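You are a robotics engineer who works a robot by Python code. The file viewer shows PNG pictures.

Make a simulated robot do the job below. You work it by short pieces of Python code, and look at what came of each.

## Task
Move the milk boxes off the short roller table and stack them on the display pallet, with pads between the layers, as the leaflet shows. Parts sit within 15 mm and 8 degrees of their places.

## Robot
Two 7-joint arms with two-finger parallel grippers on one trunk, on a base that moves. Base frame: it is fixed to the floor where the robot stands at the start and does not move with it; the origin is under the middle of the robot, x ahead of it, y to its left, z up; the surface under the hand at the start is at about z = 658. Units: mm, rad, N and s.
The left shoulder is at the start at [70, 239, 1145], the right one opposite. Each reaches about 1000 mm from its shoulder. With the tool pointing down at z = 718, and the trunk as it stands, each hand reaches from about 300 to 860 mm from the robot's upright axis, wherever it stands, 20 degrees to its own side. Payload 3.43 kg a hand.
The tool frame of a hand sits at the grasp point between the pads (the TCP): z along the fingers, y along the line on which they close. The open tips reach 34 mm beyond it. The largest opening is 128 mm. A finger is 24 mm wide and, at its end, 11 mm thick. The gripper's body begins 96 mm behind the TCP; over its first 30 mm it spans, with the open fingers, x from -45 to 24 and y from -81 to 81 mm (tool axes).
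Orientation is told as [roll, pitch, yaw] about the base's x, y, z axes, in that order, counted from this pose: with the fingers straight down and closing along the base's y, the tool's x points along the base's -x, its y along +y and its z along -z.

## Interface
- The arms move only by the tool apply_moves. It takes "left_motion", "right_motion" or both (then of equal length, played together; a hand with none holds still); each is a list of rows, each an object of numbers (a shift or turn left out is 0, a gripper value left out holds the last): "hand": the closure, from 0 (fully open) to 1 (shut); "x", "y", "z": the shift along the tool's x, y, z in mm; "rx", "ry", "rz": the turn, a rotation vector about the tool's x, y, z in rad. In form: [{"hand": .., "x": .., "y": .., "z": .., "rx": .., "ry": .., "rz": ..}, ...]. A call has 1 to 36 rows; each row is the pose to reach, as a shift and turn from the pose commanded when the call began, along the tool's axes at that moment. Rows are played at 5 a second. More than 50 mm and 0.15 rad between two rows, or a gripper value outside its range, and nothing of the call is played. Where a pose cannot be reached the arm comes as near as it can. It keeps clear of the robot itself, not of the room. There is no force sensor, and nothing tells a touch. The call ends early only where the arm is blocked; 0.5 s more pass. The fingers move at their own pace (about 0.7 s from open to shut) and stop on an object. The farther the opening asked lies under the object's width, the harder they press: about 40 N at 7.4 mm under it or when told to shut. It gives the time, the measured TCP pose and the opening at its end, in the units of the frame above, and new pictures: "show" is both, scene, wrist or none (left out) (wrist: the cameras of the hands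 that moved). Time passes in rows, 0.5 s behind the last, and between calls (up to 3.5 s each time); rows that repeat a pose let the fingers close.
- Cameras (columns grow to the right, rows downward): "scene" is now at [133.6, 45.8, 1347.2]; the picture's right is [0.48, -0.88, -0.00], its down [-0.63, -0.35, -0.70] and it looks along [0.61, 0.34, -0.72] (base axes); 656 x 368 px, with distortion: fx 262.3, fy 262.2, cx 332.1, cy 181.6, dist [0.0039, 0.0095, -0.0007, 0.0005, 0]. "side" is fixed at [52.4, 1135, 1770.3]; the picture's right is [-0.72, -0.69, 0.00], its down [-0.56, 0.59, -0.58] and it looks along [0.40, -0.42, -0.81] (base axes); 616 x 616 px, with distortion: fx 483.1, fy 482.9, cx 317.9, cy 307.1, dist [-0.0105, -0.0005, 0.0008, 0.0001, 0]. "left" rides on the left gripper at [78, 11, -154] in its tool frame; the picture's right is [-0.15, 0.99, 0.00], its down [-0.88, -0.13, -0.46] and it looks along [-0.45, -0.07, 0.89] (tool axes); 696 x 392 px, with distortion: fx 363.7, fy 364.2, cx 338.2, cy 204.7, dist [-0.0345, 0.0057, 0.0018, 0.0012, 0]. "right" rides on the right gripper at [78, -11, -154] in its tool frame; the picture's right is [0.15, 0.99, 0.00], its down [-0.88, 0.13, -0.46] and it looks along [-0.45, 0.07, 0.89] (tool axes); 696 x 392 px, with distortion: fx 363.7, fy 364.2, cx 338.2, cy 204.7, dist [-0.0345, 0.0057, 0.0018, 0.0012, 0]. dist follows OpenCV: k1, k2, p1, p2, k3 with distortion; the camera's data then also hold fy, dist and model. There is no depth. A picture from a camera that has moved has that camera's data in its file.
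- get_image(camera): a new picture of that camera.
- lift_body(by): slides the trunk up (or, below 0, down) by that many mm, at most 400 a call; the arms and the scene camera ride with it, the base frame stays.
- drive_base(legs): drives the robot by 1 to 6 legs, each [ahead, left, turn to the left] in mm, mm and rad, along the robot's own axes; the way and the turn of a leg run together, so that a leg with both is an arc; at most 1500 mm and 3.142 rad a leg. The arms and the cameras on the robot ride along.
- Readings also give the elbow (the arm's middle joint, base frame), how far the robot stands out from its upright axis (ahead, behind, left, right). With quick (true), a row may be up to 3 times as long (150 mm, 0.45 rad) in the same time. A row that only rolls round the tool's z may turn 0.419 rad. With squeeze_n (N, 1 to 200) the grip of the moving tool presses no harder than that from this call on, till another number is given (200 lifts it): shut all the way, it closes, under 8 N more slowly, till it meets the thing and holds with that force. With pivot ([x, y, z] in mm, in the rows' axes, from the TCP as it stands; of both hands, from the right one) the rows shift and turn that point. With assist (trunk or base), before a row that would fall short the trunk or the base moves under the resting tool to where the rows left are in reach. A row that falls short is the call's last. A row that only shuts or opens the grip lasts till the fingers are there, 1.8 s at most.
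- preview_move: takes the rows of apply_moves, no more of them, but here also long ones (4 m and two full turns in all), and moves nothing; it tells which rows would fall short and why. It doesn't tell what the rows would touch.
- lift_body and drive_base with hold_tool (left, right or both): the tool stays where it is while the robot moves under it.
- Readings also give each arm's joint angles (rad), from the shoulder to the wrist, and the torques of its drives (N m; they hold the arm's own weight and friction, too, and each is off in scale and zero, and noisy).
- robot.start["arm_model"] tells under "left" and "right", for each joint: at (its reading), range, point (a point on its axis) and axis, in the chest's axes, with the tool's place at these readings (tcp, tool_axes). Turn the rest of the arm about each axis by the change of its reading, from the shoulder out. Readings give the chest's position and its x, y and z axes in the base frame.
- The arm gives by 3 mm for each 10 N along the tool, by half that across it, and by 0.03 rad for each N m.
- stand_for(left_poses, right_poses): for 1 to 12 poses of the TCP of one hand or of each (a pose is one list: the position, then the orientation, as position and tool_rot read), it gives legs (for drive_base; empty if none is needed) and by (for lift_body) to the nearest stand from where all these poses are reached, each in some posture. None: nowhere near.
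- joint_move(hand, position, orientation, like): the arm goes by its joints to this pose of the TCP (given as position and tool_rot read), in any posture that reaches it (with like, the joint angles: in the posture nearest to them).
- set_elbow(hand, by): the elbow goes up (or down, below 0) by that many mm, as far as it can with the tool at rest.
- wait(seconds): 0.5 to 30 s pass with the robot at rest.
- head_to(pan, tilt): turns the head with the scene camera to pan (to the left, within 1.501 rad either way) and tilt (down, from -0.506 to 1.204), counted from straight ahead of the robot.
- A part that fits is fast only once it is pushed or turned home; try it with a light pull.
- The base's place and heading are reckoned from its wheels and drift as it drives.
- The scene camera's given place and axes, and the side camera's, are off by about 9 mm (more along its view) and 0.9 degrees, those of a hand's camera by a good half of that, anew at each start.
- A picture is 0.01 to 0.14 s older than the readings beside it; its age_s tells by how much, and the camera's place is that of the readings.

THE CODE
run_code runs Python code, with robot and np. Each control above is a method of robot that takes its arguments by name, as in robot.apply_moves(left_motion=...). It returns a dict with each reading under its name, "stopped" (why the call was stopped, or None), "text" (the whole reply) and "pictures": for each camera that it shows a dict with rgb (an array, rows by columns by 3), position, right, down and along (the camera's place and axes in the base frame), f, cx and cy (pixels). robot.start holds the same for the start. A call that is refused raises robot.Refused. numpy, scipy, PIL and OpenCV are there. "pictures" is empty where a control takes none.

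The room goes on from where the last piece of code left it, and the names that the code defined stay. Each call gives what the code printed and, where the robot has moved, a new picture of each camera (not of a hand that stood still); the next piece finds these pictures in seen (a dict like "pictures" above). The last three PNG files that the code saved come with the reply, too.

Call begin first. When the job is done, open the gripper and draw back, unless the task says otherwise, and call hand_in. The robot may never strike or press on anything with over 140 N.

Request:
begin()

```text
The code runs in /workdir/runs/start0.
time_s: 0.0
left_position: [366.8, 441.0, 996.2]
left_tool_rot: [-0.003, 0.001, 0.002]
left_opening: 127.8
left_joint angles: [0.668, 1.403, -0.26, 2.346, 1.77, -1.958, 0.892]
left_joint torques: [9.15, 19.13, 7.64, -1.79, 0.11, -0.11, 0.09]
left_elbow: [145.1, 659.8, 1102.8]
right_position: [698.7, 6.6, 1024.1]
right_tool_rot: [-0.001, 0.002, -0.001]
right_opening: 128.0
right_joint angles: [1.686, 0.126, -1.429, 1.143, -1.532, 1.758, -2.112]
right_joint torques: [34.67, 2.06, 7.46, 5.2, 0.28, -0.24, -0.11]
right_elbow: [495.5, -260.6, 1199.7]
trunk travel left (down, up): [-625.0, 315.0]
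robot x, y, heading: [2.4, -1.3, -0.0]
stands out: [752.0, 299.0, 743.0, 336.0]
chest position: [5.2, 2.4, 1144.4]
chest axes: [[1.0, 0.0, -0.0037], [0.0, 1.0, -0.0019], [0.0037, 0.0019, 1.0]]
head pan, tilt: [0.503, 0.798]
at 0 s; pictures: scene, right, left, side
```

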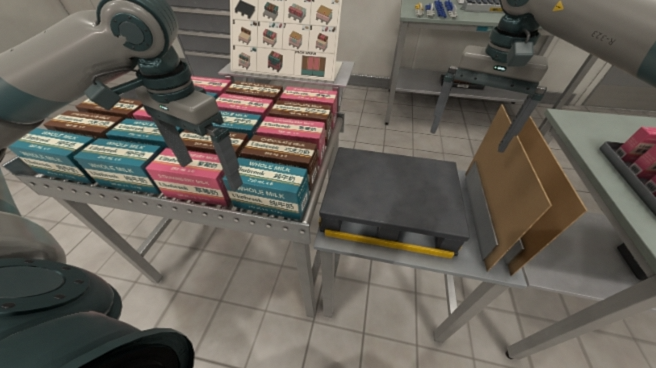

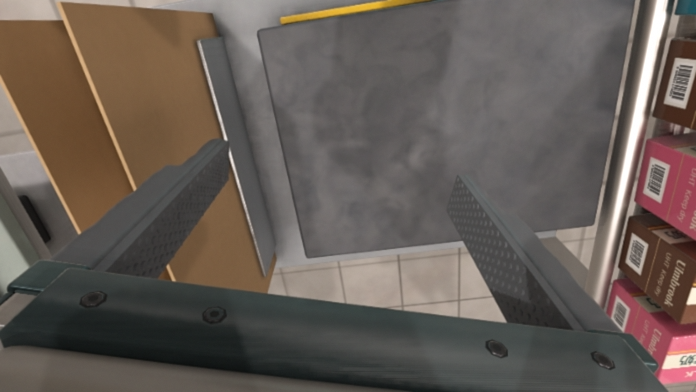

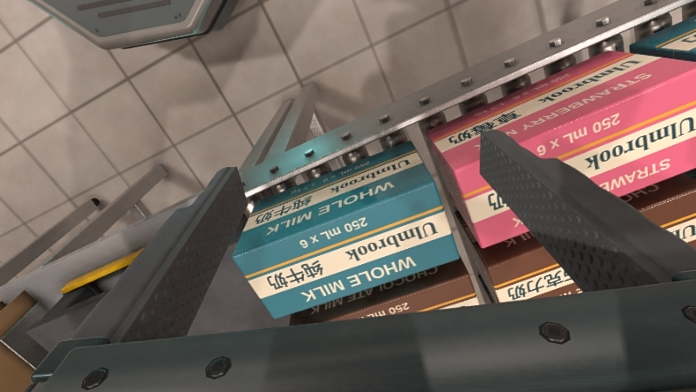

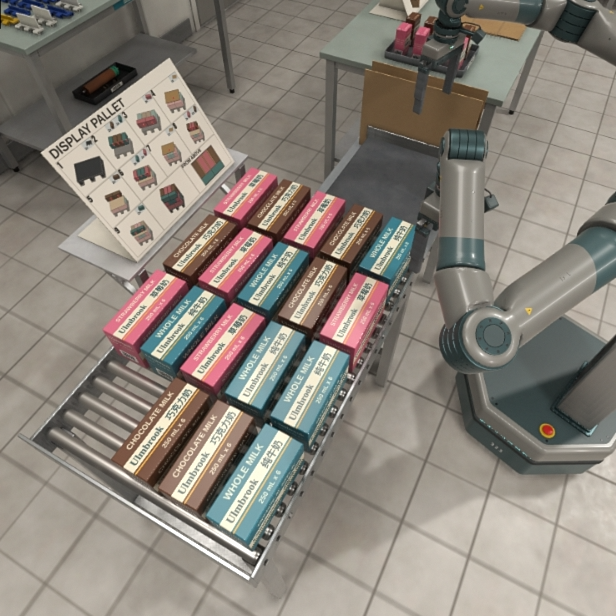

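```python
import json, time
print(robot.start.keys())
for k,v in robot.start.items():
    if k not in('pictures','text'): print(k, v)
print(robot.start['text'])
for k,p in robot.start['pictures'].items():
    print(k,{a:(b if a!='rgb' else b.shape) for a,b in p.items()})
from PIL import Image
import cv2
def save(img,name,box=None,s=1):
    im=Image.fromarray(img)
    if box: im=im.crop(box)
    if s!=1: im=im.resize((int(im.width*s),int(im.height*s)),Image.LANCZOS)
    im.save(name)
save(robot.start['pictures']['side']['rgb'],'a.png',(30,50,250,280),4)
print([m for m in dir(robot) if not m.startswith('_')])
```

```text
dict_keys(['stopped', 'text', 'time_s', 'left_position', 'left_tool_rot', 'left_opening', 'left_joint angles', 'left_joint torques', 'left_elbow', 'right_position', 'right_tool_rot', 'right_opening', 'right_joint angles', 'right_joint torques', 'right_elbow', 'trunk travel left (down, up)', 'robot x, y, heading', 'stands out', 'chest position', 'chest axes', 'head pan, tilt', 'pictures', 'arm_model'])
stopped None
time_s 0.0
left_position [366.8, 441.0, 996.2]
left_tool_rot [-0.003, 0.001, 0.002]
left_opening 127.8
left_joint angles [0.668, 1.403, -0.26, 2.346, 1.77, -1.958, 0.892]
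left_joint torques [9.15, 19.13, 7.64, -1.79, 0.11, -0.11, 0.09]
left_elbow [145.1, 659.8, 1102.8]
right_position [698.7, 6.6, 1024.1]
right_tool_rot [-0.001, 0.002, -0.001]
right_opening 128.0
right_joint angles [1.686, 0.126, -1.429, 1.143, -1.532, 1.758, -2.112]
right_joint torques [34.67, 2.06, 7.46, 5.2, 0.28, -0.24, -0.11]
right_elbow [495.5, -260.6, 1199.7]
trunk travel left (down, up) [-625.0, 315.0]
robot x, y, heading [2.4, -1.3, -0.0]
stands out [752.0, 299.0, 743.0, 336.0]
chest position [5.2, 2.4, 1144.4]
chest axes [[1.0, 0.0, -0.0037], [0.0, 1.0, -0.0019], [0.0037, 0.0019, 1.0]]
head pan, tilt [0.503, 0.798]
arm_model {'left': {'at': [0.66916, 1.40255, -0.26075, 2.3459, 1.77064, -1.95739, 0.89186], 'range': [[-1.15192, 2.96706], [-0.40143, 2.56563], [-2.56563, 2.56563], [0.03491, 2.51327], [-2.86234, 2.86234], [-2.00713, 2.00713], [-3.00197, 3.00197]], 'point': [[65.8, 161.1, 0.9], [65.8, 237.2, 1.1], [79.2, 364.0, -15.5], [140.3, 658.3, -41.0], [226.1, 602.5, 5.9], [358.8, 437.4, 92.6], [359.1, 437.6, 37.6]], 'axis': [[0.0, -1.0, -0.0019], [0.782, -0.0012, 0.6233], [-0.1043, -0.9861, 0.129], [0.3921, -0.16, -0.9059], [-0.5799, 0.7214, -0.3785], [-0.7777, -0.6286, -0.0065], [-0.0061, -0.0029, 1.0]], 'slides': [False, False, False, False, False, False, False], 'tcp': [360.2, 438.1, -143.4], 'tool_axes': [[-1.0, -0.0009, -0.0061], [-0.0009, 1.0, 0.0029], [0.0061, 0.0029, -1.0]]}, 'right': {'at': [1.68546, 0.12514, -1.42942, 1.14354, -1.5324, 1.75737, -2.11115], 'range': [[-1.15192, 2.96706], [-0.40143, 2.56563], [-2.56563, 2.56563], [0.03491, 2.51327], [-2.86234, 2.86234], [-2.00713, 2.00713], [-3.00197, 3.00197]], 'point': [[65.8, -165.5, 0.3], [65.8, -241.6, 0.1], [192.4, -257.7, 15.2], [491.3, -263.1, 55.4], [573.5, -189.4, 77.3], [689.0, 3.3, 120.9], [689.4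, 3.4, 65.9]], 'axis': [[0.0, -1.0, -0.0019], [0.1181, 0.0019, -0.993], [0.9852, -0.125, 0.117], [-0.1344, -0.1416, 0.9808], [0.5048, 0.8419, 0.1907], [-0.8573, 0.5149, -0.0039], [0.0061, 0.0026, -1.0]], 'slides': [False, False, False, False, False, False, False], 'tcp': [690.5, 3.9, -115.1], 'tool_axes': [[-1.0, 0.0005, -0.0061], [0.0005, 1.0, 0.0026], [0.0061, 0.0026, -1.0]]}}
time_s: 0.0
left_position: [366.8, 441.0, 996.2]
left_tool_rot: [-0.003, 0.001, 0.002]
left_opening: 127.8
left_joint angles: [0.668, 1.403, -0.26, 2.346, 1.77, -1.958, 0.892]
left_joint torques: [9.15, 19.13, 7.64, -1.79, 0.11, -0.11, 0.09]
left_elbow: [145.1, 659.8, 1102.8]
right_position: [698.7, 6.6, 1024.1]
right_tool_rot: [-0.001, 0.002, -0.001]
right_opening: 128.0
right_joint angles: [1.686, 0.126, -1.429, 1.143, -1.532, 1.758, -2.112]
right_joint torques: [34.67, 2.06, 7.46, 5.2, 0.28, -0.24, -0.11]
right_elbow: [495.5, -260.6, 1199.7]
trunk travel left (down, up): [-625.0, 315.0]
robot x, y, heading: [2.4, -1.3, -0.0]
stands out: [752.0, 299.0, 743.0, 336.0]
chest position: [5.2, 2.4, 1144.4]
chest axes: [[1.0, 0.0, -0.0037], [0.0, 1.0, -0.0019], [0.0037, 0.0019, 1.0]]
head pan, tilt: [0.503, 0.798]
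scene {'position': array([ 133.6,   45.8, 1347.2]), 'right': array([ 4.816e-01, -8.764e-01, -1.000e-04]), 'down': array([-0.6297, -0.346 , -0.6955]), 'along': array([ 0.6095,  0.335 , -0.7185]), 'f': 262.3, 'cx': 332.1, 'cy': 181.6, 'fy': 262.2, 'dist': array([ 0.0039,  0.0095, -0.0007,  0.0005,  0.    ]), 'model': 'radial', 'age_s': 0.038, 'rgb': (368, 656, 3)}
right {'position': array([ 621.1,   -2.7, 1179.1]), 'right': array([-0.1465,  0.9892, -0.0014]), 'down': array([0.881 , 0.1311, 0.4546]), 'along': array([ 0.4498,  0.0653, -0.8907]), 'f': 363.7, 'cx': 338.2, 'cy': 204.7, 'fy': 364.2, 'dist': array([-0.0345,  0.0057,  0.0018,  0.0012,  0.    ]), 'model': 'radial', 'age_s': 0.031, 'rgb': (392, 696, 3)}
left {'position': array([ 290.2,  453.2, 1149.2]), 'right': array([ 0.1456,  0.9894, -0.0017]), 'down': array([ 0.881 , -0.1289,  0.4553]), 'along': array([ 0.4502, -0.0679, -0.8904]), 'f': 363.7, 'cx': 338.2, 'cy': 204.7, 'fy': 364.2, 'dist': array([-0.0345,  0.0057,  0.0018,  0.0012,  0.    ]), 'model': 'radial', 'age_s': 0.041, 'rgb': (392, 696, 3)}
side {'position': array([  52.4, 1135. , 1770.3]), 'right': array([-0.7211, -0.6929,  0.    ]), 'down': array([-0.564 ,  0.5869, -0.5809]), 'along': array([ 0.4025, -0.4189, -0.814 ]), 'f': 483.1, 'cx': 317.9, 'cy': 307.1, 'fy': 482.9, 'dist': array([-0.0105, -0.0005,  0.0008,  0.0001,  0.    ]), 'model': 'radial', 'age_s': 0.072, 'rgb': (616, 616, 3)}
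['Refused', 'start']
at 0 s; pictures: a.png
```

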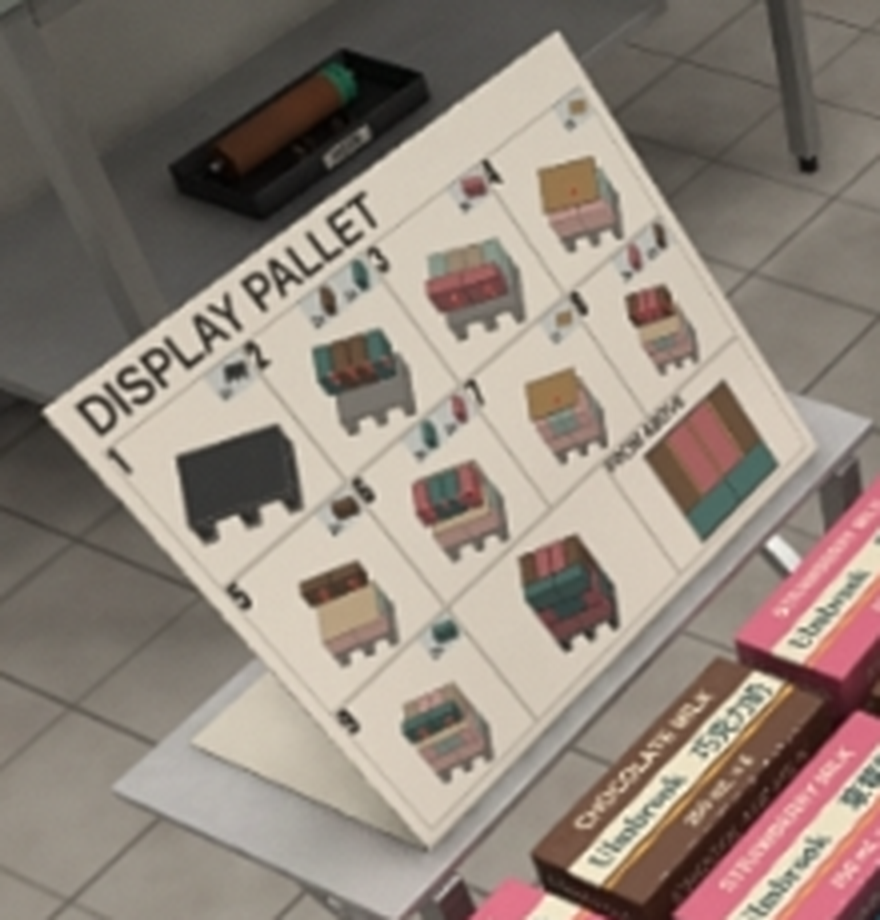

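```python
from scipy.spatial.transform import Rotation as Rot
R0=np.diag([-1.,1,-1])
def rpy2R(r): return Rot.from_euler('xyz',r).as_matrix()@R0
def R2rpy(R): return Rot.from_matrix(R@R0.T).as_euler('xyz')
def camK(p): return np.array([[p['f'],0,p['cx']],[0,p.get('fy',p['f']),p['cy']],[0,0,1]])
def camR(p):
    R=np.array([p['right'],p['down'],p['along']]); U,_,V=np.linalg.svd(R); return U@V
def ray(p,uv):
    n=cv2.undistortPoints(np.array(uv,float).reshape(-1,1,2),camK(p),np.array(p['dist'],float)).reshape(-1,2)
    d=np.c_[n,np.ones(len(n))]@camR(p)
    return d/np.linalg.norm(d,axis=1)[:,None]
def onz(p,uv,z):
    d=ray(p,uv); o=np.array(p['position']); t=(z-o[2])/d[:,2]; return o+d*t[:,None]
def proj(p,X):
    X=np.array(X,float).reshape(-1,3); Y=(X-p['position'])@camR(p).T
    uv,_=cv2.projectPoints(Y,np.zeros(3),np.zeros(3),camK(p),np.array(p['dist'],float)); return uv.reshape(-1,2)
def tri(obs):
    A=np.zeros((3,3));b=np.zeros(3)
    for p,uv in obs:
        d=ray(p,uv)[0];M=np.eye(3)-np.outer(d,d);A+=M;b+=M@p['position']
    X=np.linalg.solve(A,b)
    return X,[np.round(proj(p,X)[0]-uv,1) for p,uv in obs]
np.set_printoptions(precision=3,suppress=True,linewidth=150)
S0=robot.start['pictures']
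r=robot.head_to(pan=0.6,tilt=0.45); H1=r['pictures']['scene']; save(H1['rgb'],'a.png',s=2)
r=robot.head_to(pan=-0.2,tilt=0.7); H2=r['pictures']['scene']; save(H2['rgb'],'b.png',s=2)
save(S0['scene']['rgb'],'c.png',s=2)
print(r['text'])
```

```text
time_s: 2.8
left_position: [367.1, 441.5, 996.1]
left_tool_rot: [-0.003, 0.001, 0.002]
left_opening: 127.8
left_joint angles: [0.668, 1.403, -0.26, 2.344, 1.77, -1.957, 0.888]
left_joint torques: [9.46, 18.97, 7.37, -1.56, 0.13, -0.1, 0.11]
left_elbow: [145.1, 659.8, 1102.8]
right_position: [699.0, 6.6, 1024.1]
right_tool_rot: [-0.001, 0.002, -0.001]
right_opening: 128.0
right_joint angles: [1.686, 0.124, -1.429, 1.14, -1.532, 1.758, -2.114]
right_joint torques: [34.73, 2.51, 7.4, 5.3, 0.22, -0.26, -0.12]
right_elbow: [495.1, -259.0, 1199.0]
trunk travel left (down, up): [-625.0, 315.0]
robot x, y, heading: [2.4, -1.3, -0.0]
stands out: [752.0, 299.0, 743.0, 336.0]
chest position: [5.2, 2.4, 1144.4]
chest axes: [[1.0, 0.0, -0.0037], [0.0, 1.0, -0.0019], [0.0037, 0.0019, 1.0]]
head pan, tilt: [-0.201, 0.698]
at 3 s; pictures: scene, side, a.png, b.png, c.png
```

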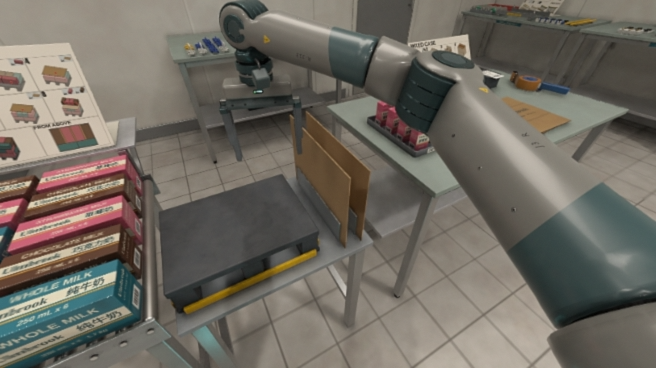

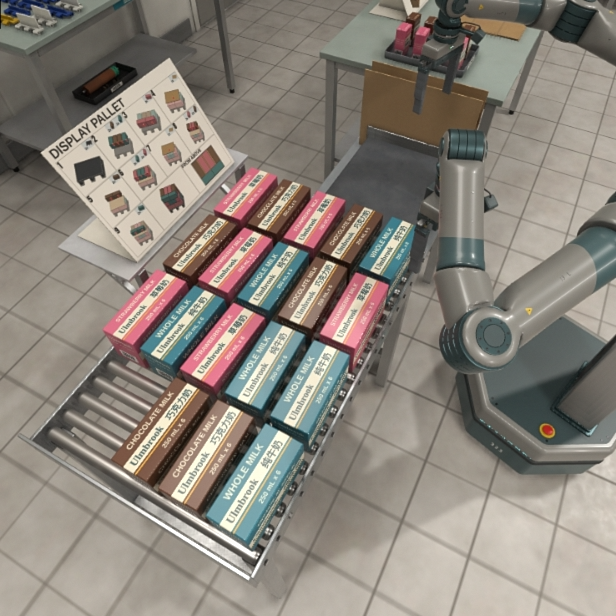

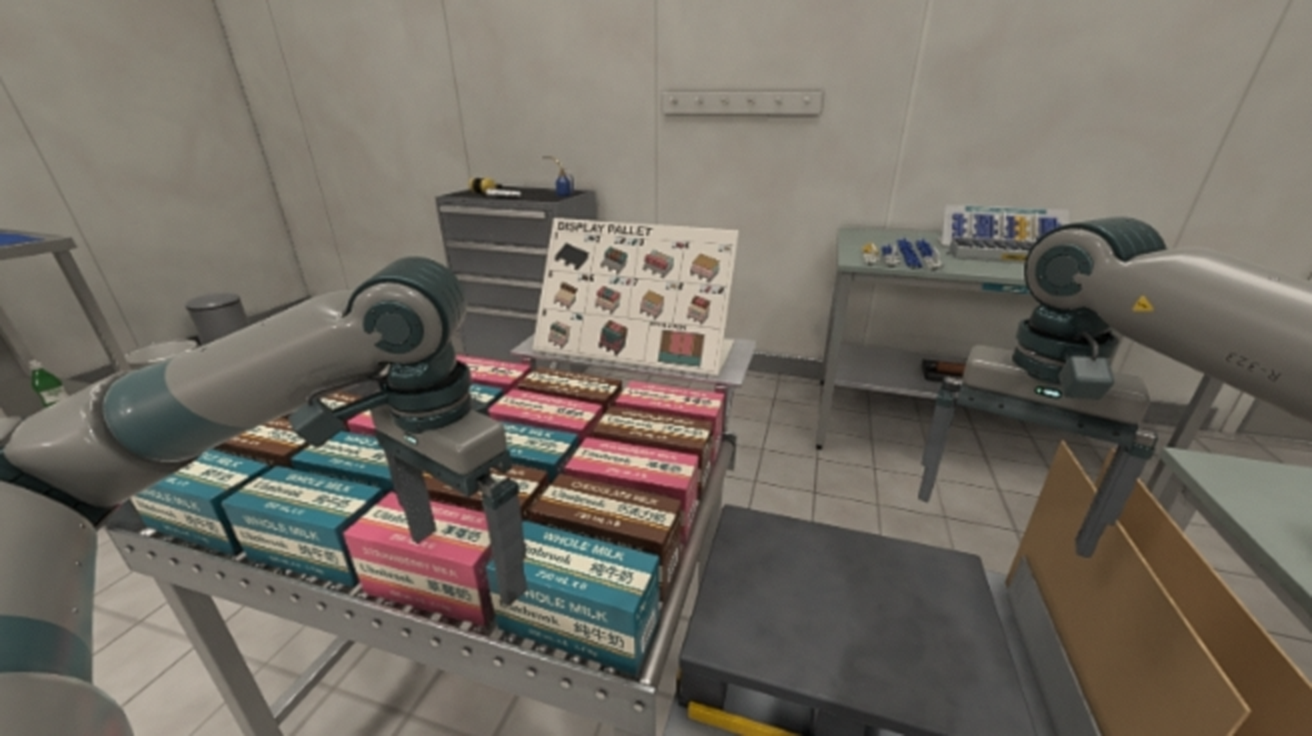

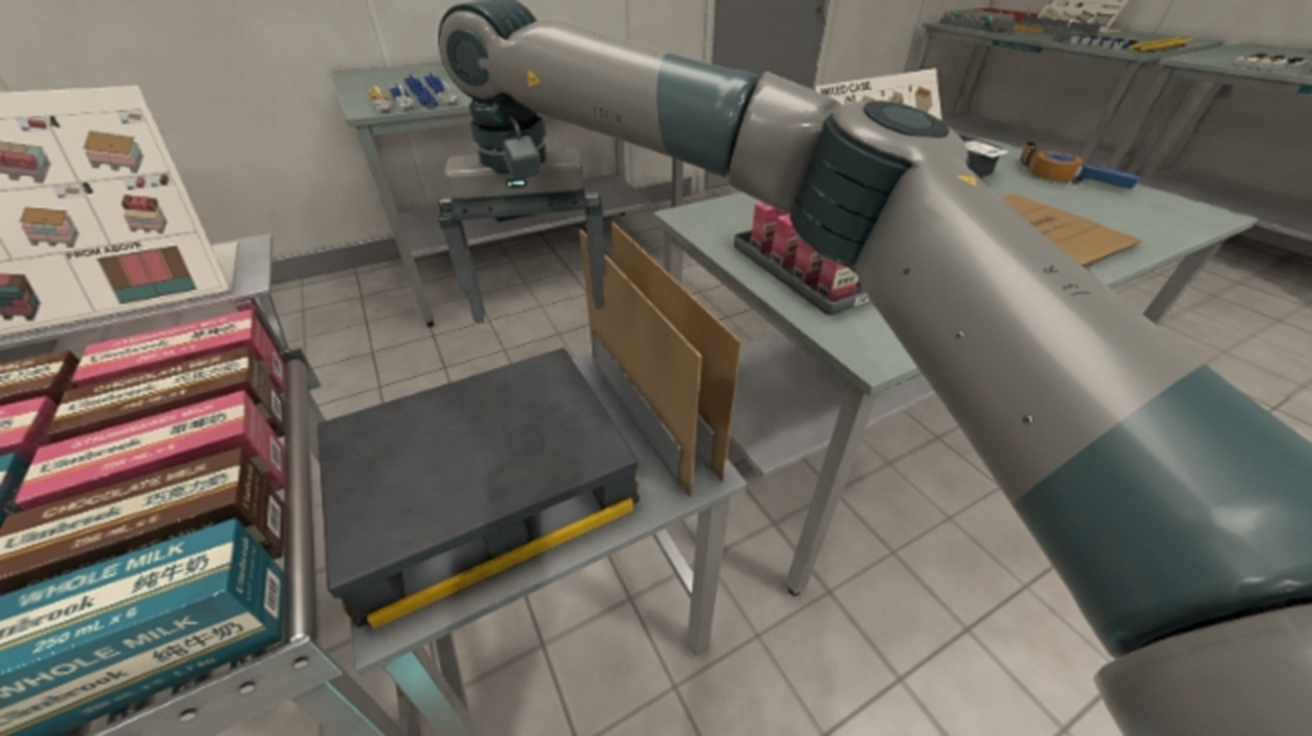

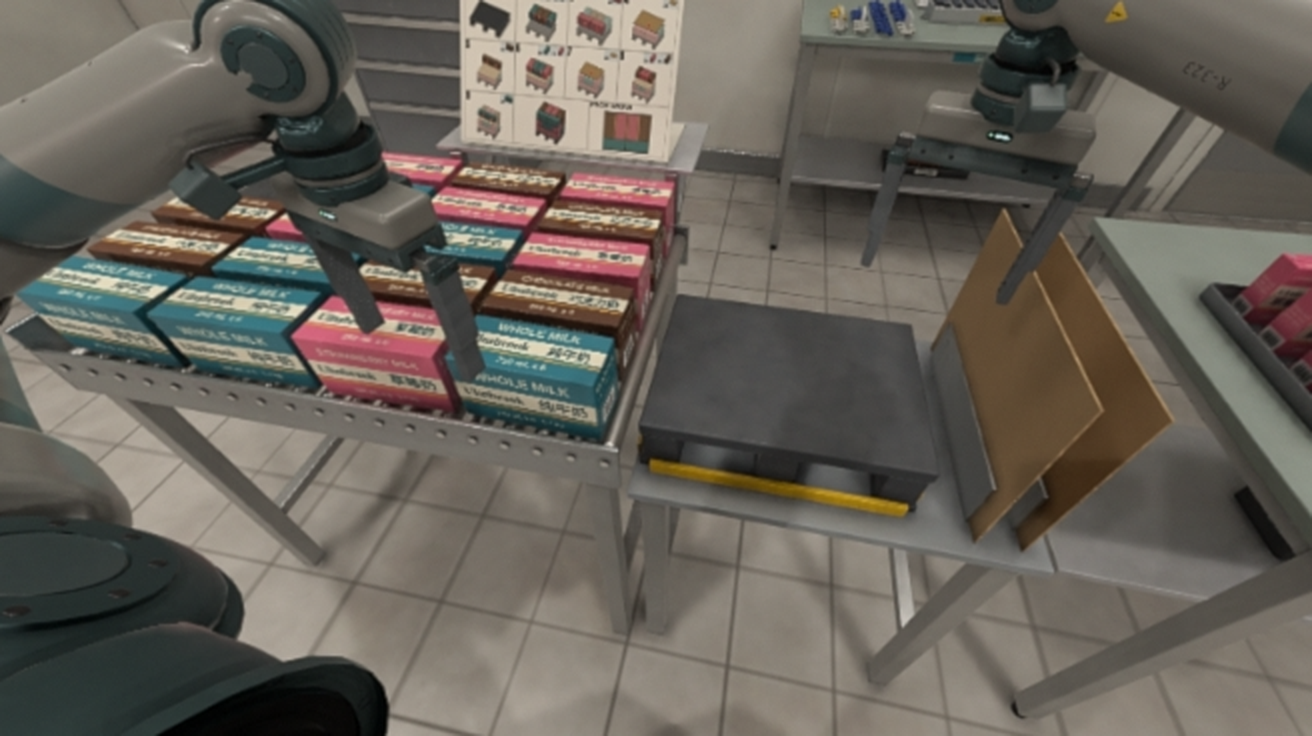

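```python
sc=S0['scene'];sd=S0['side'];rt=S0['right'];lf=S0['left']
def h(u,v): return (u/2,v/2)
# pallet top corners
print('pal FR',tri([(sc,h(937,474)),(H2,h(637,463)),(rt,(258,30))]))
print('pal BR',tri([(sc,h(911,324)),(H2,h(566,349)),(rt,(306,257))]))
print('pal BL',tri([(sc,h(678,295)),(H2,h(319,424)),(rt,(595,225))]))
print('pal FL',onz(sc,h(641,424),658),onz(H2,h(330,590),658))
# leaflet
print('leaf TL',tri([(H1,h(555,219)),(sd,(41,153))]))
print('leaf TR',tri([(H1,h(739,230)),(sd,(169.5,58))]))
print('leaf BR',tri([(H1,h(719,375)),(sd,(234.5,163))]))
print('leaf BL',tri([(H1,h(533,349)),(sd,(137,262))]))
# box teal top corners
print('teal FR',tri([(sc,h(604,372)),(H2,h(228,583)),(lf,(232,257))]))
print('teal BR',tri([(sc,h(613,337)),(H2,h(237,519)),(lf,(274,318))]))
print('pad1 F',tri([(sc,h(1102,410)),(H2,h(699,352))]))
print('pad1 B',tri([(sc,h(1004,210)),(H2,h(581,231)),(sd,(365,70))]))
print('pad2 F',tri([(sc,h(1172,421)),(H2,h(739,342))]))
print('pad1 Fbot',tri([(sc,h(976,540)),(H2,h(690,494))]))
print('pad2 Fbot',tri([(sc,h(1024,549)),(H2,h(722,480))]))
save(sd['rgb'],'a.png',s=2)
```

```text
pal FR (array([641.416, -84.841, 744.155]), [array([-1.3, -1. ]), array([ 2.4, -0.4]), array([ 3.5, -0.5])])
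pal BR (array([927.577,   1.503, 748.463]), [array([-0.3, -0.4]), array([ 2. , -0.2]), array([ 4.3, -0.1])])
pal BL (array([823.196, 399.842, 735.25 ]), [array([-1., -1.]), array([2.6, 0.6]), array([1.6, 0.4])])
pal FL [[577.887 333.547 658.   ]] [[578.266 357.262 658.   ]]
leaf TL (array([1001.421,  938.934, 1162.007]), [array([ 1.1, -2.2]), array([2.1, 5.5])])
leaf TR (array([1123.101,  541.424, 1161.998]), [array([ 1.1, -2.1]), array([0.7, 4.2])])
leaf BR (array([985.004, 497.498, 900.567]), [array([ 1.1, -1.9]), array([1. , 3.2])])
leaf BL (array([860.826, 896.383, 906.075]), [array([ 1.6, -2.4]), array([2.5, 5. ])])
teal FR (array([472.025, 326.776, 879.039]), [array([-4.2,  1.9]), array([ 4.5, -2.3]), array([-1.1,  6.4])])
teal BR (array([542.697, 350.225, 878.133]), [array([-1. , -0.9]), array([ 1.8, -0. ]), array([-0.4, -0.6])])
pad1 F (array([ 554.049, -138.262, 1008.629]), [array([ 0.9, -2.8]), array([0.5, 2.2])])
pad1 B (array([981.358, -49.386, 956.25 ]), [array([-0.5, -2.3]), array([ 1.6, -0.9]), array([0.3, 2.9])])
pad2 F (array([ 562.   , -183.871, 1010.886]), [array([ 0.5, -1.9]), array([0.4, 1.4])])
pad1 Fbot (array([ 552.876, -136.738,  767.542]), [array([ 0.2, -1.3]), array([0.4, 1.1])])
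pad2 Fbot (array([ 566.039, -184.836,  769.038]), [array([ 0.1, -1.2]), array([0.3, 0.9])])
at 3 s; pictures: a.png
```

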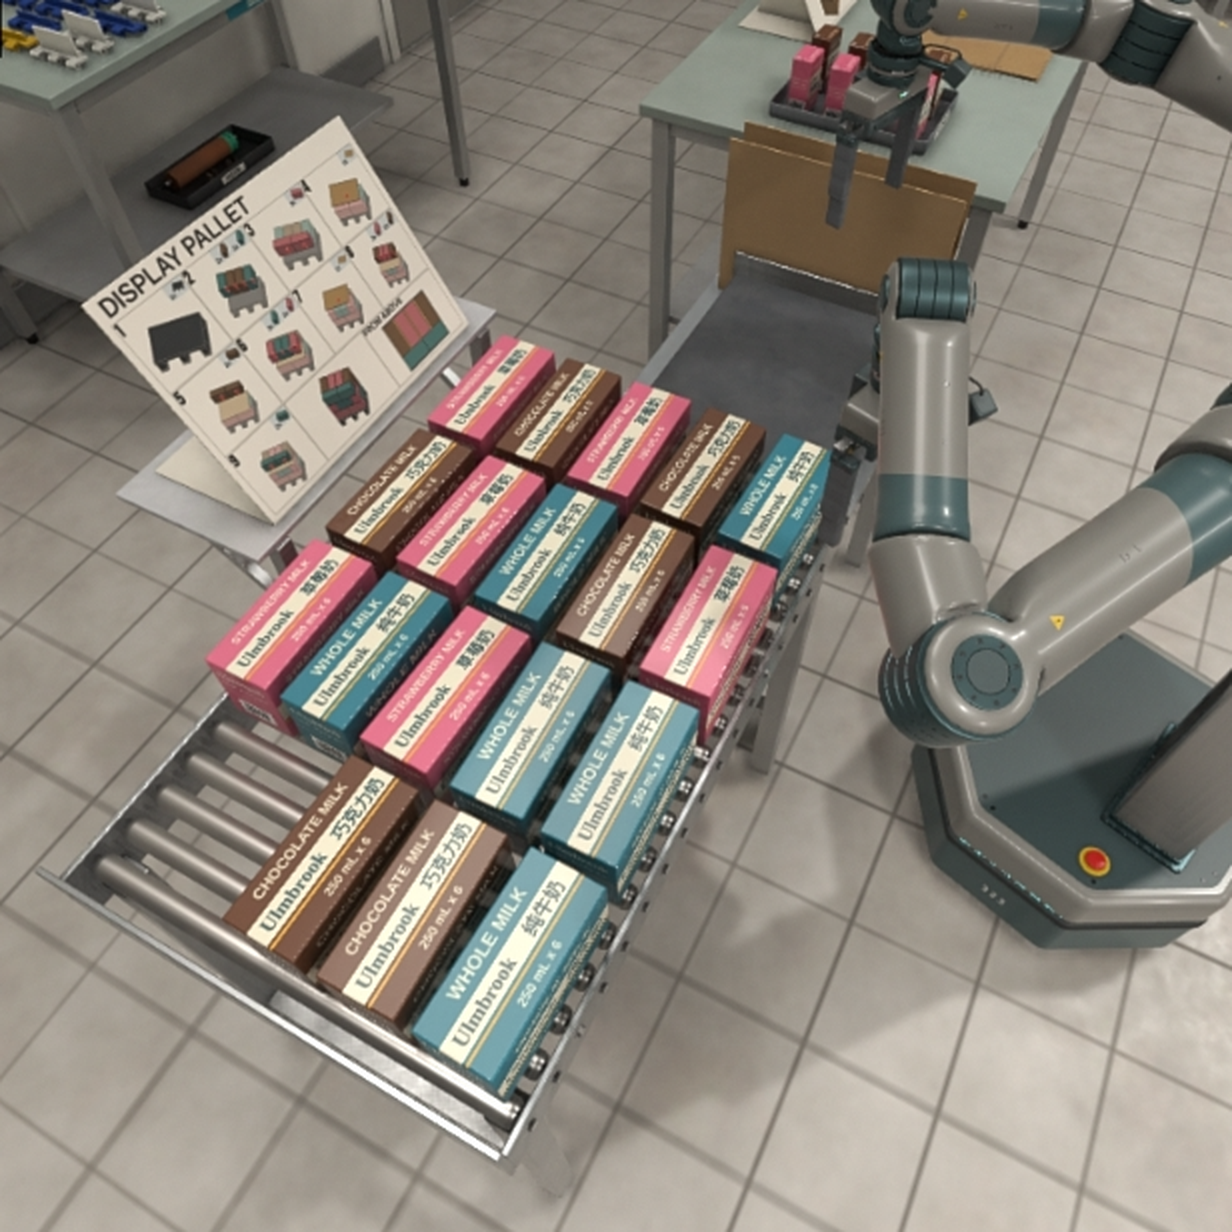

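```python
ST={k:v for k,v in robot.start.items() if k!='pictures'}
def upd(r):
    for k,v in r.items():
        if k!='pictures': ST[k]=v
    if r.get('stopped'): print('STOPPED:',r['stopped'])
    return r
upd(r)
def pose(hand): return np.array(ST[hand+'_position'],float), rpy2R(ST[hand+'_tool_rot'])
def mkrows(p0,R0_,wps,step=40,rstep=0.12,ease=True):
    """wps: list of (p,R); rows relative to p0,R0_"""
    rows=[];pa,Ra=p0,R0_
    for pb,Rb in wps:
        pb=np.array(pb,float)
        rv=Rot.from_matrix(Ra.T@Rb).as_rotvec()
        L=np.linalg.norm(pb-pa);A=np.linalg.norm(rv)
        n0=max(L/step,A/rstep)
        if ease and n0>1.5:
            # trapezoid: ramps of 2 rows
            n=int(np.ceil(n0))+2
            w=np.ones(n);w[0]=w[-1]=0.33;w[1]=min(w[1],0.67);w[-2]=min(w[-2],0.67)
            ts=np.cumsum(w)/w.sum()
        else:
            n=max(1,int(np.ceil(n0)));ts=np.arange(1,n+1)/n
        for t in ts:
            p=pa+(pb-pa)*t;R=Ra@Rot.from_rotvec(rv*t).as_matrix()
            d=R0_.T@(p-p0);q=Rot.from_matrix(R0_.T@R).as_rotvec()
            rows.append(dict(x=float(d[0]),y=float(d[1]),z=float(d[2]),rx=float(q[0]),ry=float(q[1]),rz=float(q[2])))
        pa,Ra=pb,Rb
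    return rows
def rowpose(p0,R0_,row):
    return p0+R0_@np.array([row['x'],row['y'],row['z']]), R0_@Rot.from_rotvec([row['rx'],row['ry'],row['rz']]).as_matrix()
def rel(pa,Ra,pb,Rb):
    d=Ra.T@(pb-pa);q=Rot.from_matrix(Ra.T@Rb).as_rotvec()
    return dict(x=float(d[0]),y=float(d[1]),z=float(d[2]),rx=float(q[0]),ry=float(q[1]),rz=float(q[2]))
def path(hand,wps,step=40,rstep=0.12,show=None,grip=None,**kw):
    p0,R0_=pose(hand)
    rows=mkrows(p0,R0_,wps,step,rstep)
    P=[rowpose(p0,R0_,w) for w in rows]
    pa,Ra=p0,R0_
    while P:
        ch=P[:36];P=P[36:]
        rr=[rel(pa,Ra,*q) for q in ch]
        if grip is not None:
            for w in rr: w['hand']=grip
        a={hand+'_motion':rr}
        if show and not P: a['show']=show
        r=upd(robot.apply_moves(**a,**kw))
        pa,Ra=ch[-1]
        e=np.linalg.norm(pose(hand)[0]-pa)
        if r['stopped'] or e>12:
            print('path error',e,r['text'][:600]); raise RuntimeError('short')
    return r
def goto(hand,p,R=None,**kw):
    if R is None: R=pose(hand)[1]
    return path(hand,[(p,R)],**kw)
def prev(hand,wps):
    p0,R0_=pose(hand)
    rr=[rel(p0,R0_,np.array(p,float),R) for p,R in wps]
    r=robot.preview_move(**{hand+'_motion':rr}); return r['text']
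def pic(c): 
    r=robot.get_image(camera=c); return r['pictures'][c]
def Rtool(yaw,pitch=0,roll=0):
    # pitch>0: fingers lean forward (away, along the yaw direction)
    return Rot.from_euler('z',yaw).as_matrix()@Rot.from_euler('y',-pitch).as_matrix()@Rot.from_euler('x',roll).as_matrix()@R0
CAM={'left':np.array([78,11,-154.]),'right':np.array([78,-11,-154.])}
d2r=np.pi/180
R=Rtool(25*d2r,40*d2r)
cam=np.array([992,718,1032])+400*np.array([-0.834,-0.247,0.492])
p=cam-R@CAM['left'];print(p,R[:,2])
print(prev('left',[((420,470,1120),Rtool(10*d2r,10*d2r)),(p,R)]))
```

```text
[ 806.917  676.317 1160.967] [ 0.583  0.272 -0.766]
every row is in reach
at 3 s; pictures: scene, side
```

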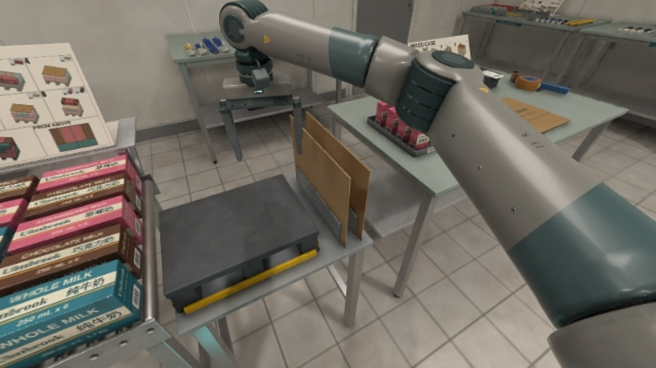

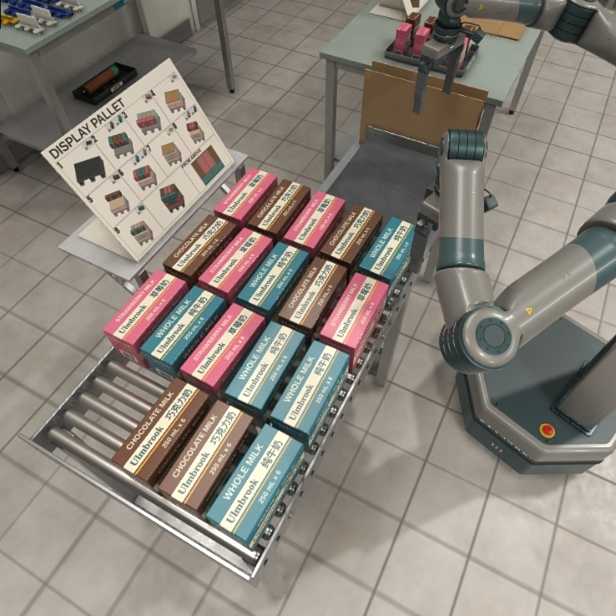

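```python
R=Rtool(25*d2r,45*d2r)
cam=np.array([992,718,1032])+400*np.array([-0.834,-0.247,0.492])
p=cam-R@CAM['left']
r=path('left',[((420,470,1120),Rtool(10*d2r,10*d2r)),(p,R)])
L1=pic('left');save(L1['rgb'][::-1,::-1],'a.png',s=2)
print(r['text'])
```

```text
time_s: 8.0
left_position: [813.6, 675.9, 1176.1]
left_tool_rot: [-0.001, -0.786, 0.437]
left_opening: 127.8
left_joint angles: [1.67, 0.894, -1.044, 0.909, 0.948, -1.333, 0.339]
left_joint torques: [26.52, 0.08, 7.0, 2.64, -0.14, 0.61, 0.12]
left_elbow: [358.7, 554.6, 1194.8]
right_position: [699.0, 6.5, 1024.2]
right_tool_rot: [-0.001, 0.002, -0.001]
right_opening: 128.0
right_joint angles: [1.672, 0.126, -1.412, 1.15, -1.55, 1.768, -2.107]
right_joint torques: [34.25, 2.32, 7.52, 5.27, 0.23, -0.27, -0.12]
right_elbow: [495.7, -260.3, 1196.5]
left joints allow a turn about the tool's z of: [3.316, -2.793]
trunk travel left (down, up): [-625.0, 315.0]
robot x, y, heading: [2.4, -1.3, -0.0]
stands out: [873.0, 299.0, 758.0, 337.0]
chest position: [5.5, 2.4, 1147.9]
chest axes: [[1.0, -0.0001, -0.0048], [0.0, 1.0, -0.0019], [0.0048, 0.0019, 1.0]]
head pan, tilt: [-0.201, 0.698]
at 8 s; pictures: scene, left, side, a.png
```

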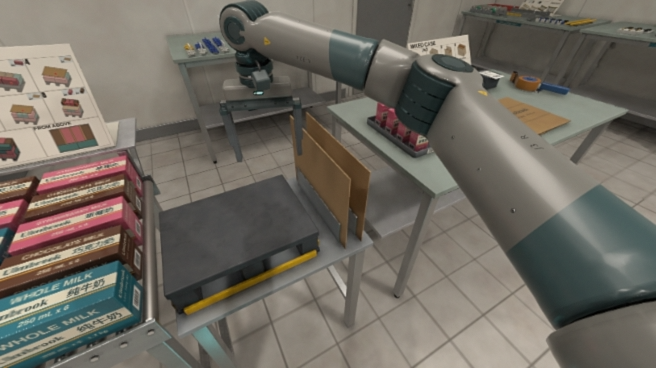

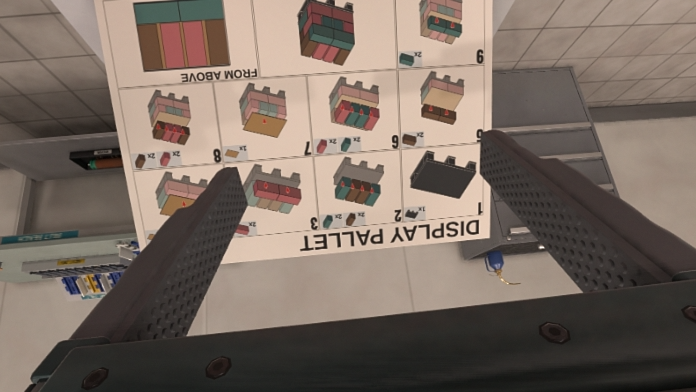

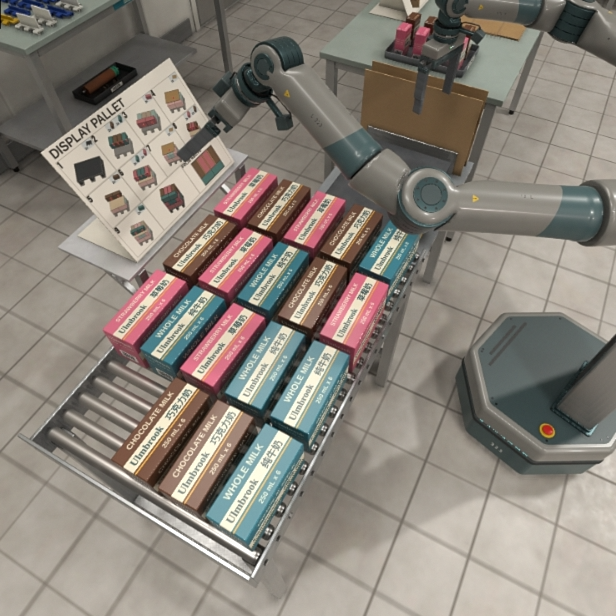

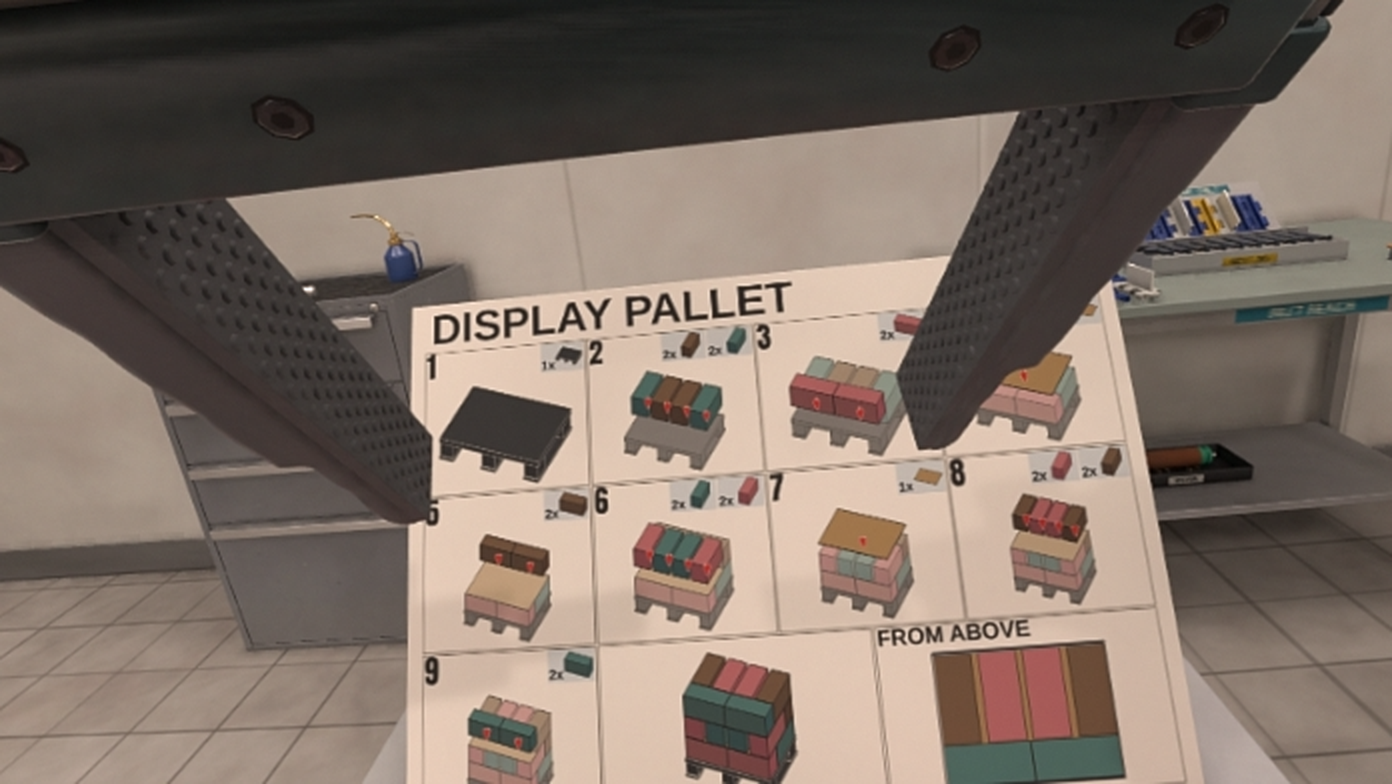

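```python
def fl(u,v): return (695.5-u/2,391.5-v/2)
print(tri([(H1,h(555,219)),(sd,(41,153)),(L1,fl(412,308))]))
print(tri([(sd,(366/2,338/2)),(L1,fl(934,652))]))
print(tri([(sd,(425/2,291/2)),(L1,fl(1103,641))]))
n=np.array([-0.834,-0.247,0.492]); ev=np.array([0.284,-0.959,0]); up=np.array([0.472,0.14,0.87])
C=np.array([992,718,1032.])
LP=[]
for a,b in [(0,-40)]:
    R=Rtool(24*d2r,37*d2r)
    cam=C+290*n+a*ev+b*up
    p=cam-R@CAM['left']; print(p, (p+34*R[:,2]-C)@n)
    print(prev('left',[(p,R)]))
    goto('left',p,R)
    q=pic('left');LP.append(q);save(q['rgb'][::-1,::-1],'a.png',s=2)
```

```text
(array([1003.224,  939.317, 1156.608]), [array([ 1.4, -1. ]), array([2.7, 7.5]), array([0.8, 6.9])])
(array([1017.561,  637.028,  943.645]), [array([1.7, 2.9]), array([-0.5,  7.6])])
(array([982.331, 556.701, 991.129]), [array([1.4, 3.2]), array([-0.9,  9.2])])
[ 877.309  693.754 1063.832] 86.29719384972401
left hand would fall short: row 1 (row 1: the arm is stretched; short by 37.0 mm and 0.035 rad; no clear posture reaches the last pose from here; it does with the base 100.0 mm ahead and 0.0 to the left; it does with the tool turned by [0.209, -0.471, 0.0] rad about the base axes; with assist the robot looks for a place from which the rows are in reach)
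path error 33.00578893185787 time_s: 9.9
left_position: [860.7, 692.0, 1092.3]
left_tool_rot: [-0.001, -0.683, 0.42]
left_opening: 127.8
left_joint angles: [1.749, 0.586, -1.141, 0.134, 1.101, -1.098, -0.059]
left_joint torques: [30.42, -1.91, 1.5, 3.84, 0.04, 0.56, 0.11]
left_elbow: [434.8, 450.9, 1220.1]
left hand out of reach, approached as far as the arm can: row 5 (row 5: the arm is stretched; short by 22.0 mm and 0.017 rad)
right_position: [698.9, 8.7, 1023.7]
right_tool_rot: [-0.001, 0.002, -0.001]
right_opening: 128.0
right_joint angles: [1.688, 0.126, -1.429, 1.148, -1.531, 1.758, -2.107]
right_joint torques: [33
Traceback (most recent call last):
  File "code6", line 14, in <module>
    goto('left',p,R)
    ~~~~^^^^^^^^^^^^
  File "code4", line 56, in goto
    return path(hand,[(p,R)],**kw)
  File "code4", line 52, in path
    print('path error',e,r['text'][:600]); raise RuntimeError('short')
                                           ^^^^^^^^^^^^^^^^^^^^^^^^^^^
RuntimeError: short
at 10 s; pictures: scene, left, side
```

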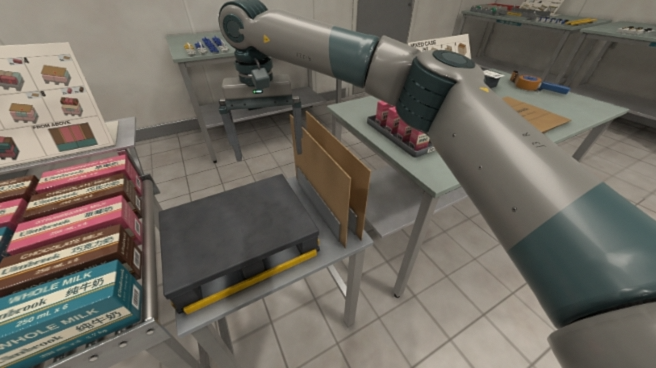

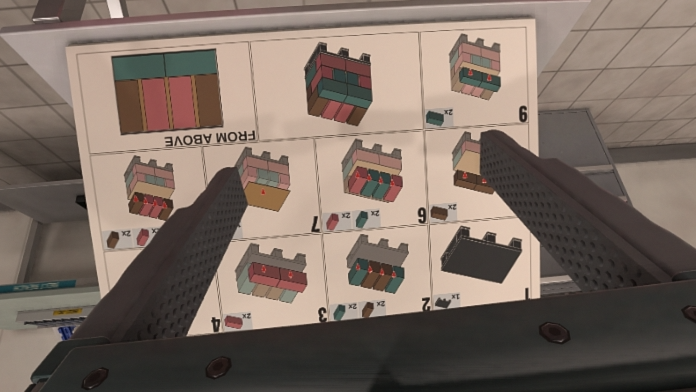

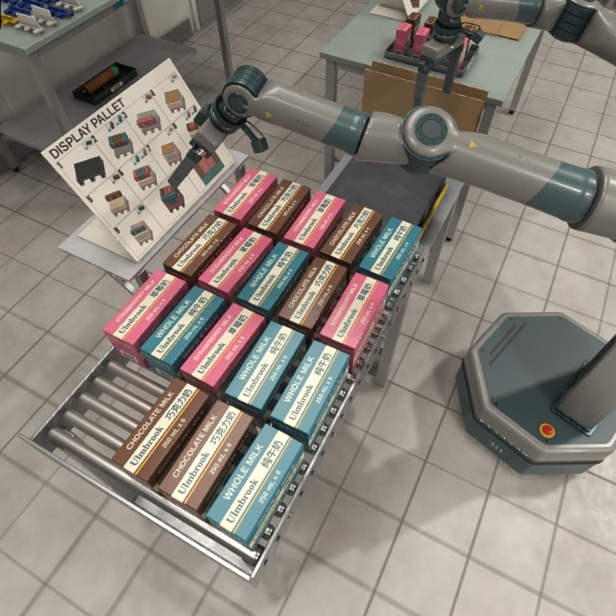

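```python
L2=pic('left')
im=L2['rgb'][::-1,::-1].copy()
save(im,'a.png',(150,50,470,270),4)
save(im,'b.png',(180,250,640,380),3)
save(im,'c.png',(460,245,600,350),8)
```

```text
at 10 s; pictures: a.png, b.png, c.png
```

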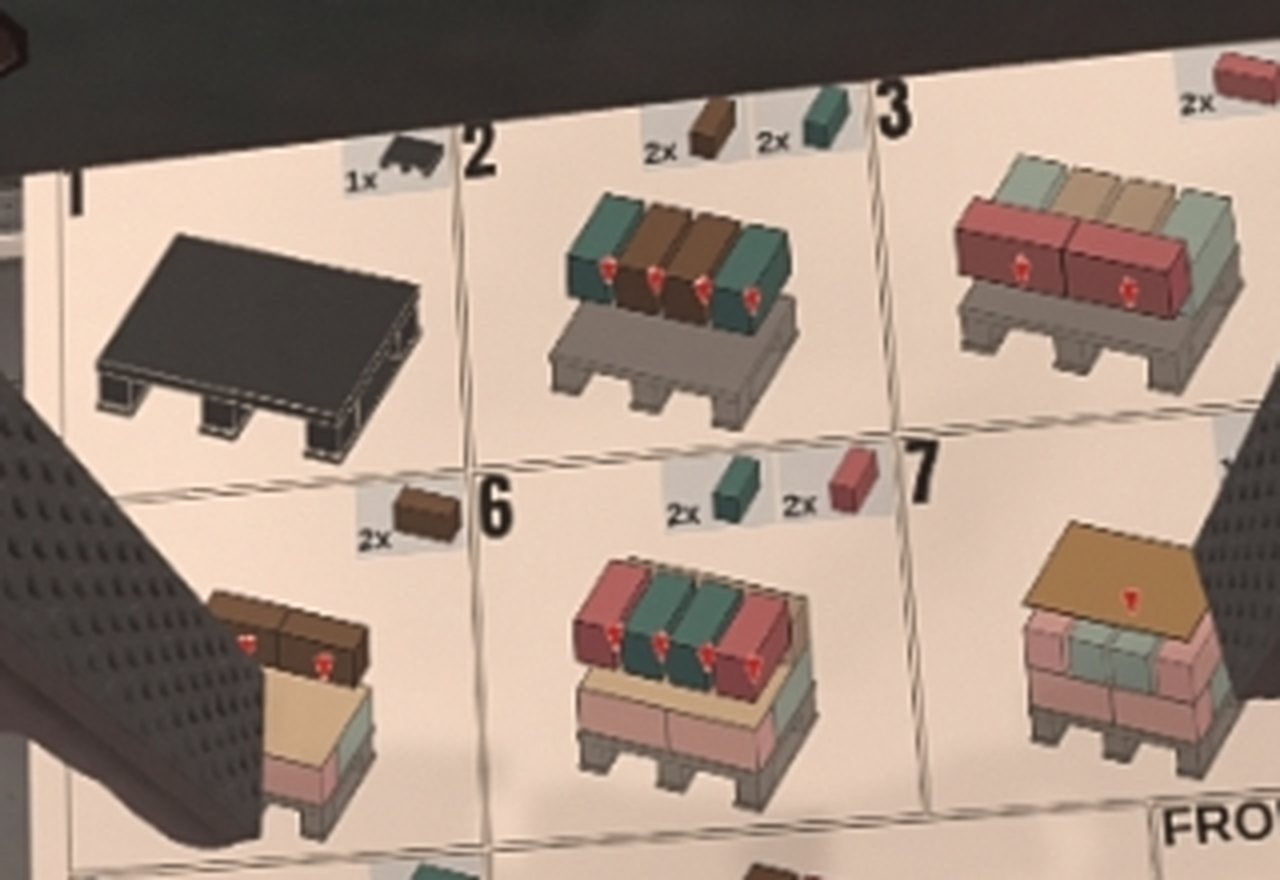

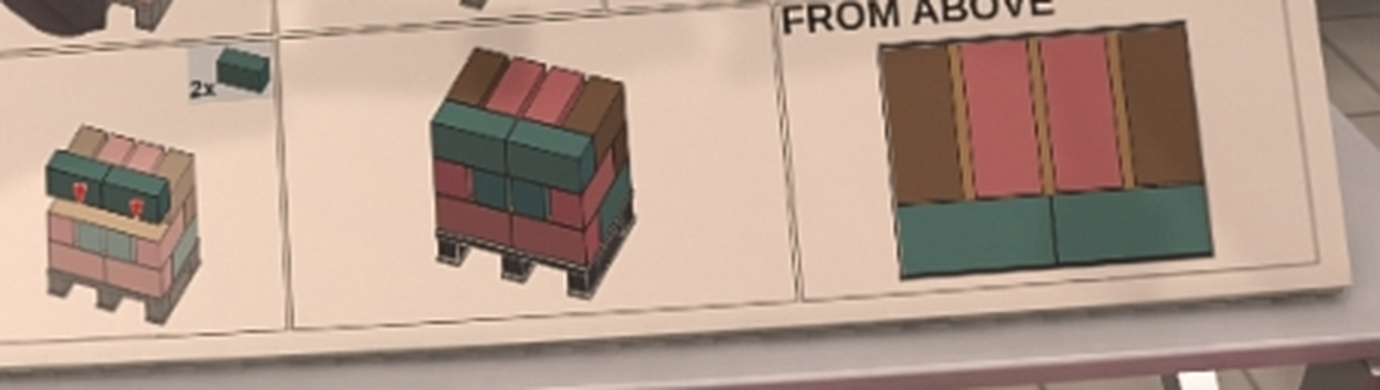

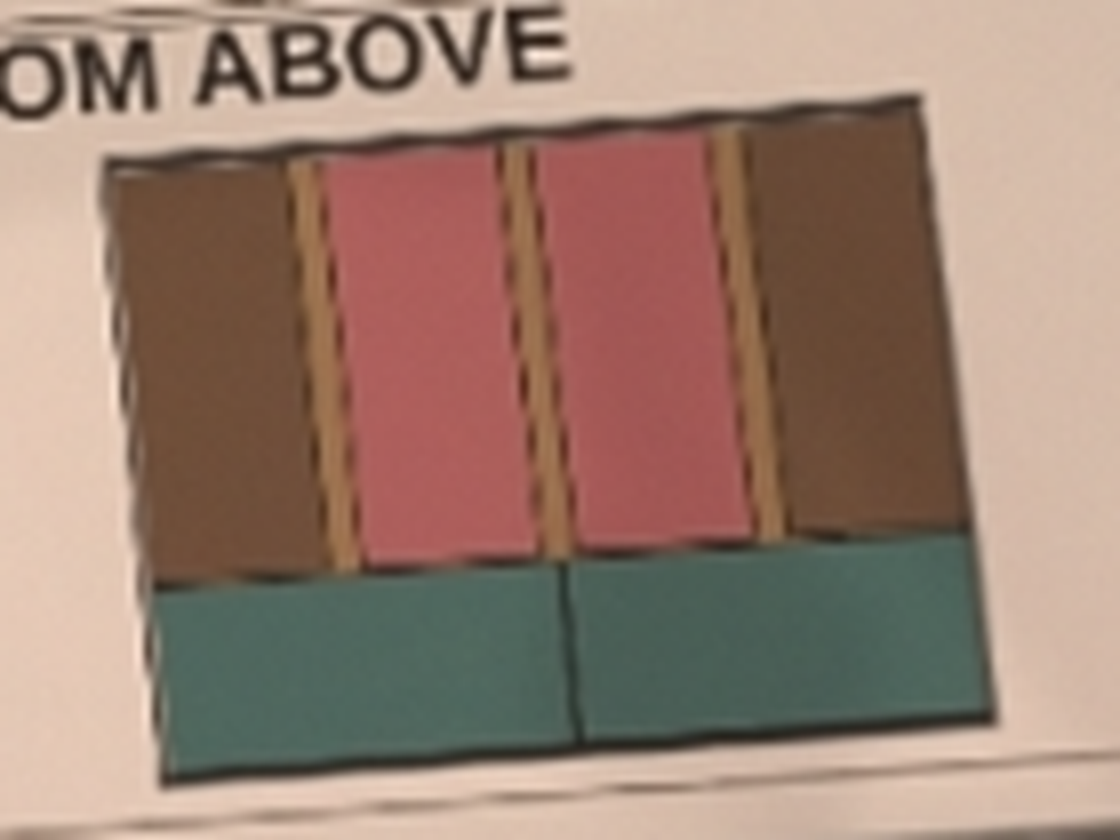

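```python
# rectified FROM ABOVE
src=np.float32([[102,157],[921,95],[998,724],[162,787]])/8+np.float32([460,245])-0.5
dst=np.float32([[0,0],[400,0],[400,300],[0,300]])*2.5+50
M=cv2.getPerspectiveTransform(src,dst.astype(np.float32))
w=cv2.warpPerspective(im,M,(1100,850),flags=cv2.INTER_CUBIC);save(w,'a.png')
def safe(hand,wps,**kw):
    t=prev(hand,wps)
    if 'every row is in reach' not in t:
        print(t); raise RuntimeError('unreachable')
    return path(hand,wps,**kw)
def snap(hand):
    r=upd(robot.get_image(camera=hand)); q=dict(r['pictures'][hand]); q['tp'],q['tR']=pose(hand); q['hand']=hand; q['base']=list(ST['robot x, y, heading']); return q
safe('left',[((700,640,1150),Rtool(16*d2r,10*d2r))])
SL=[snap('left')]
save(SL[0]['rgb'],'b.png',s=2)
print(robot.get_image(camera='left').keys())
```

```text
dict_keys(['stopped', 'text', 'taken', 'pictures'])
at 12 s; pictures: scene, left, side, a.png, b.png
```

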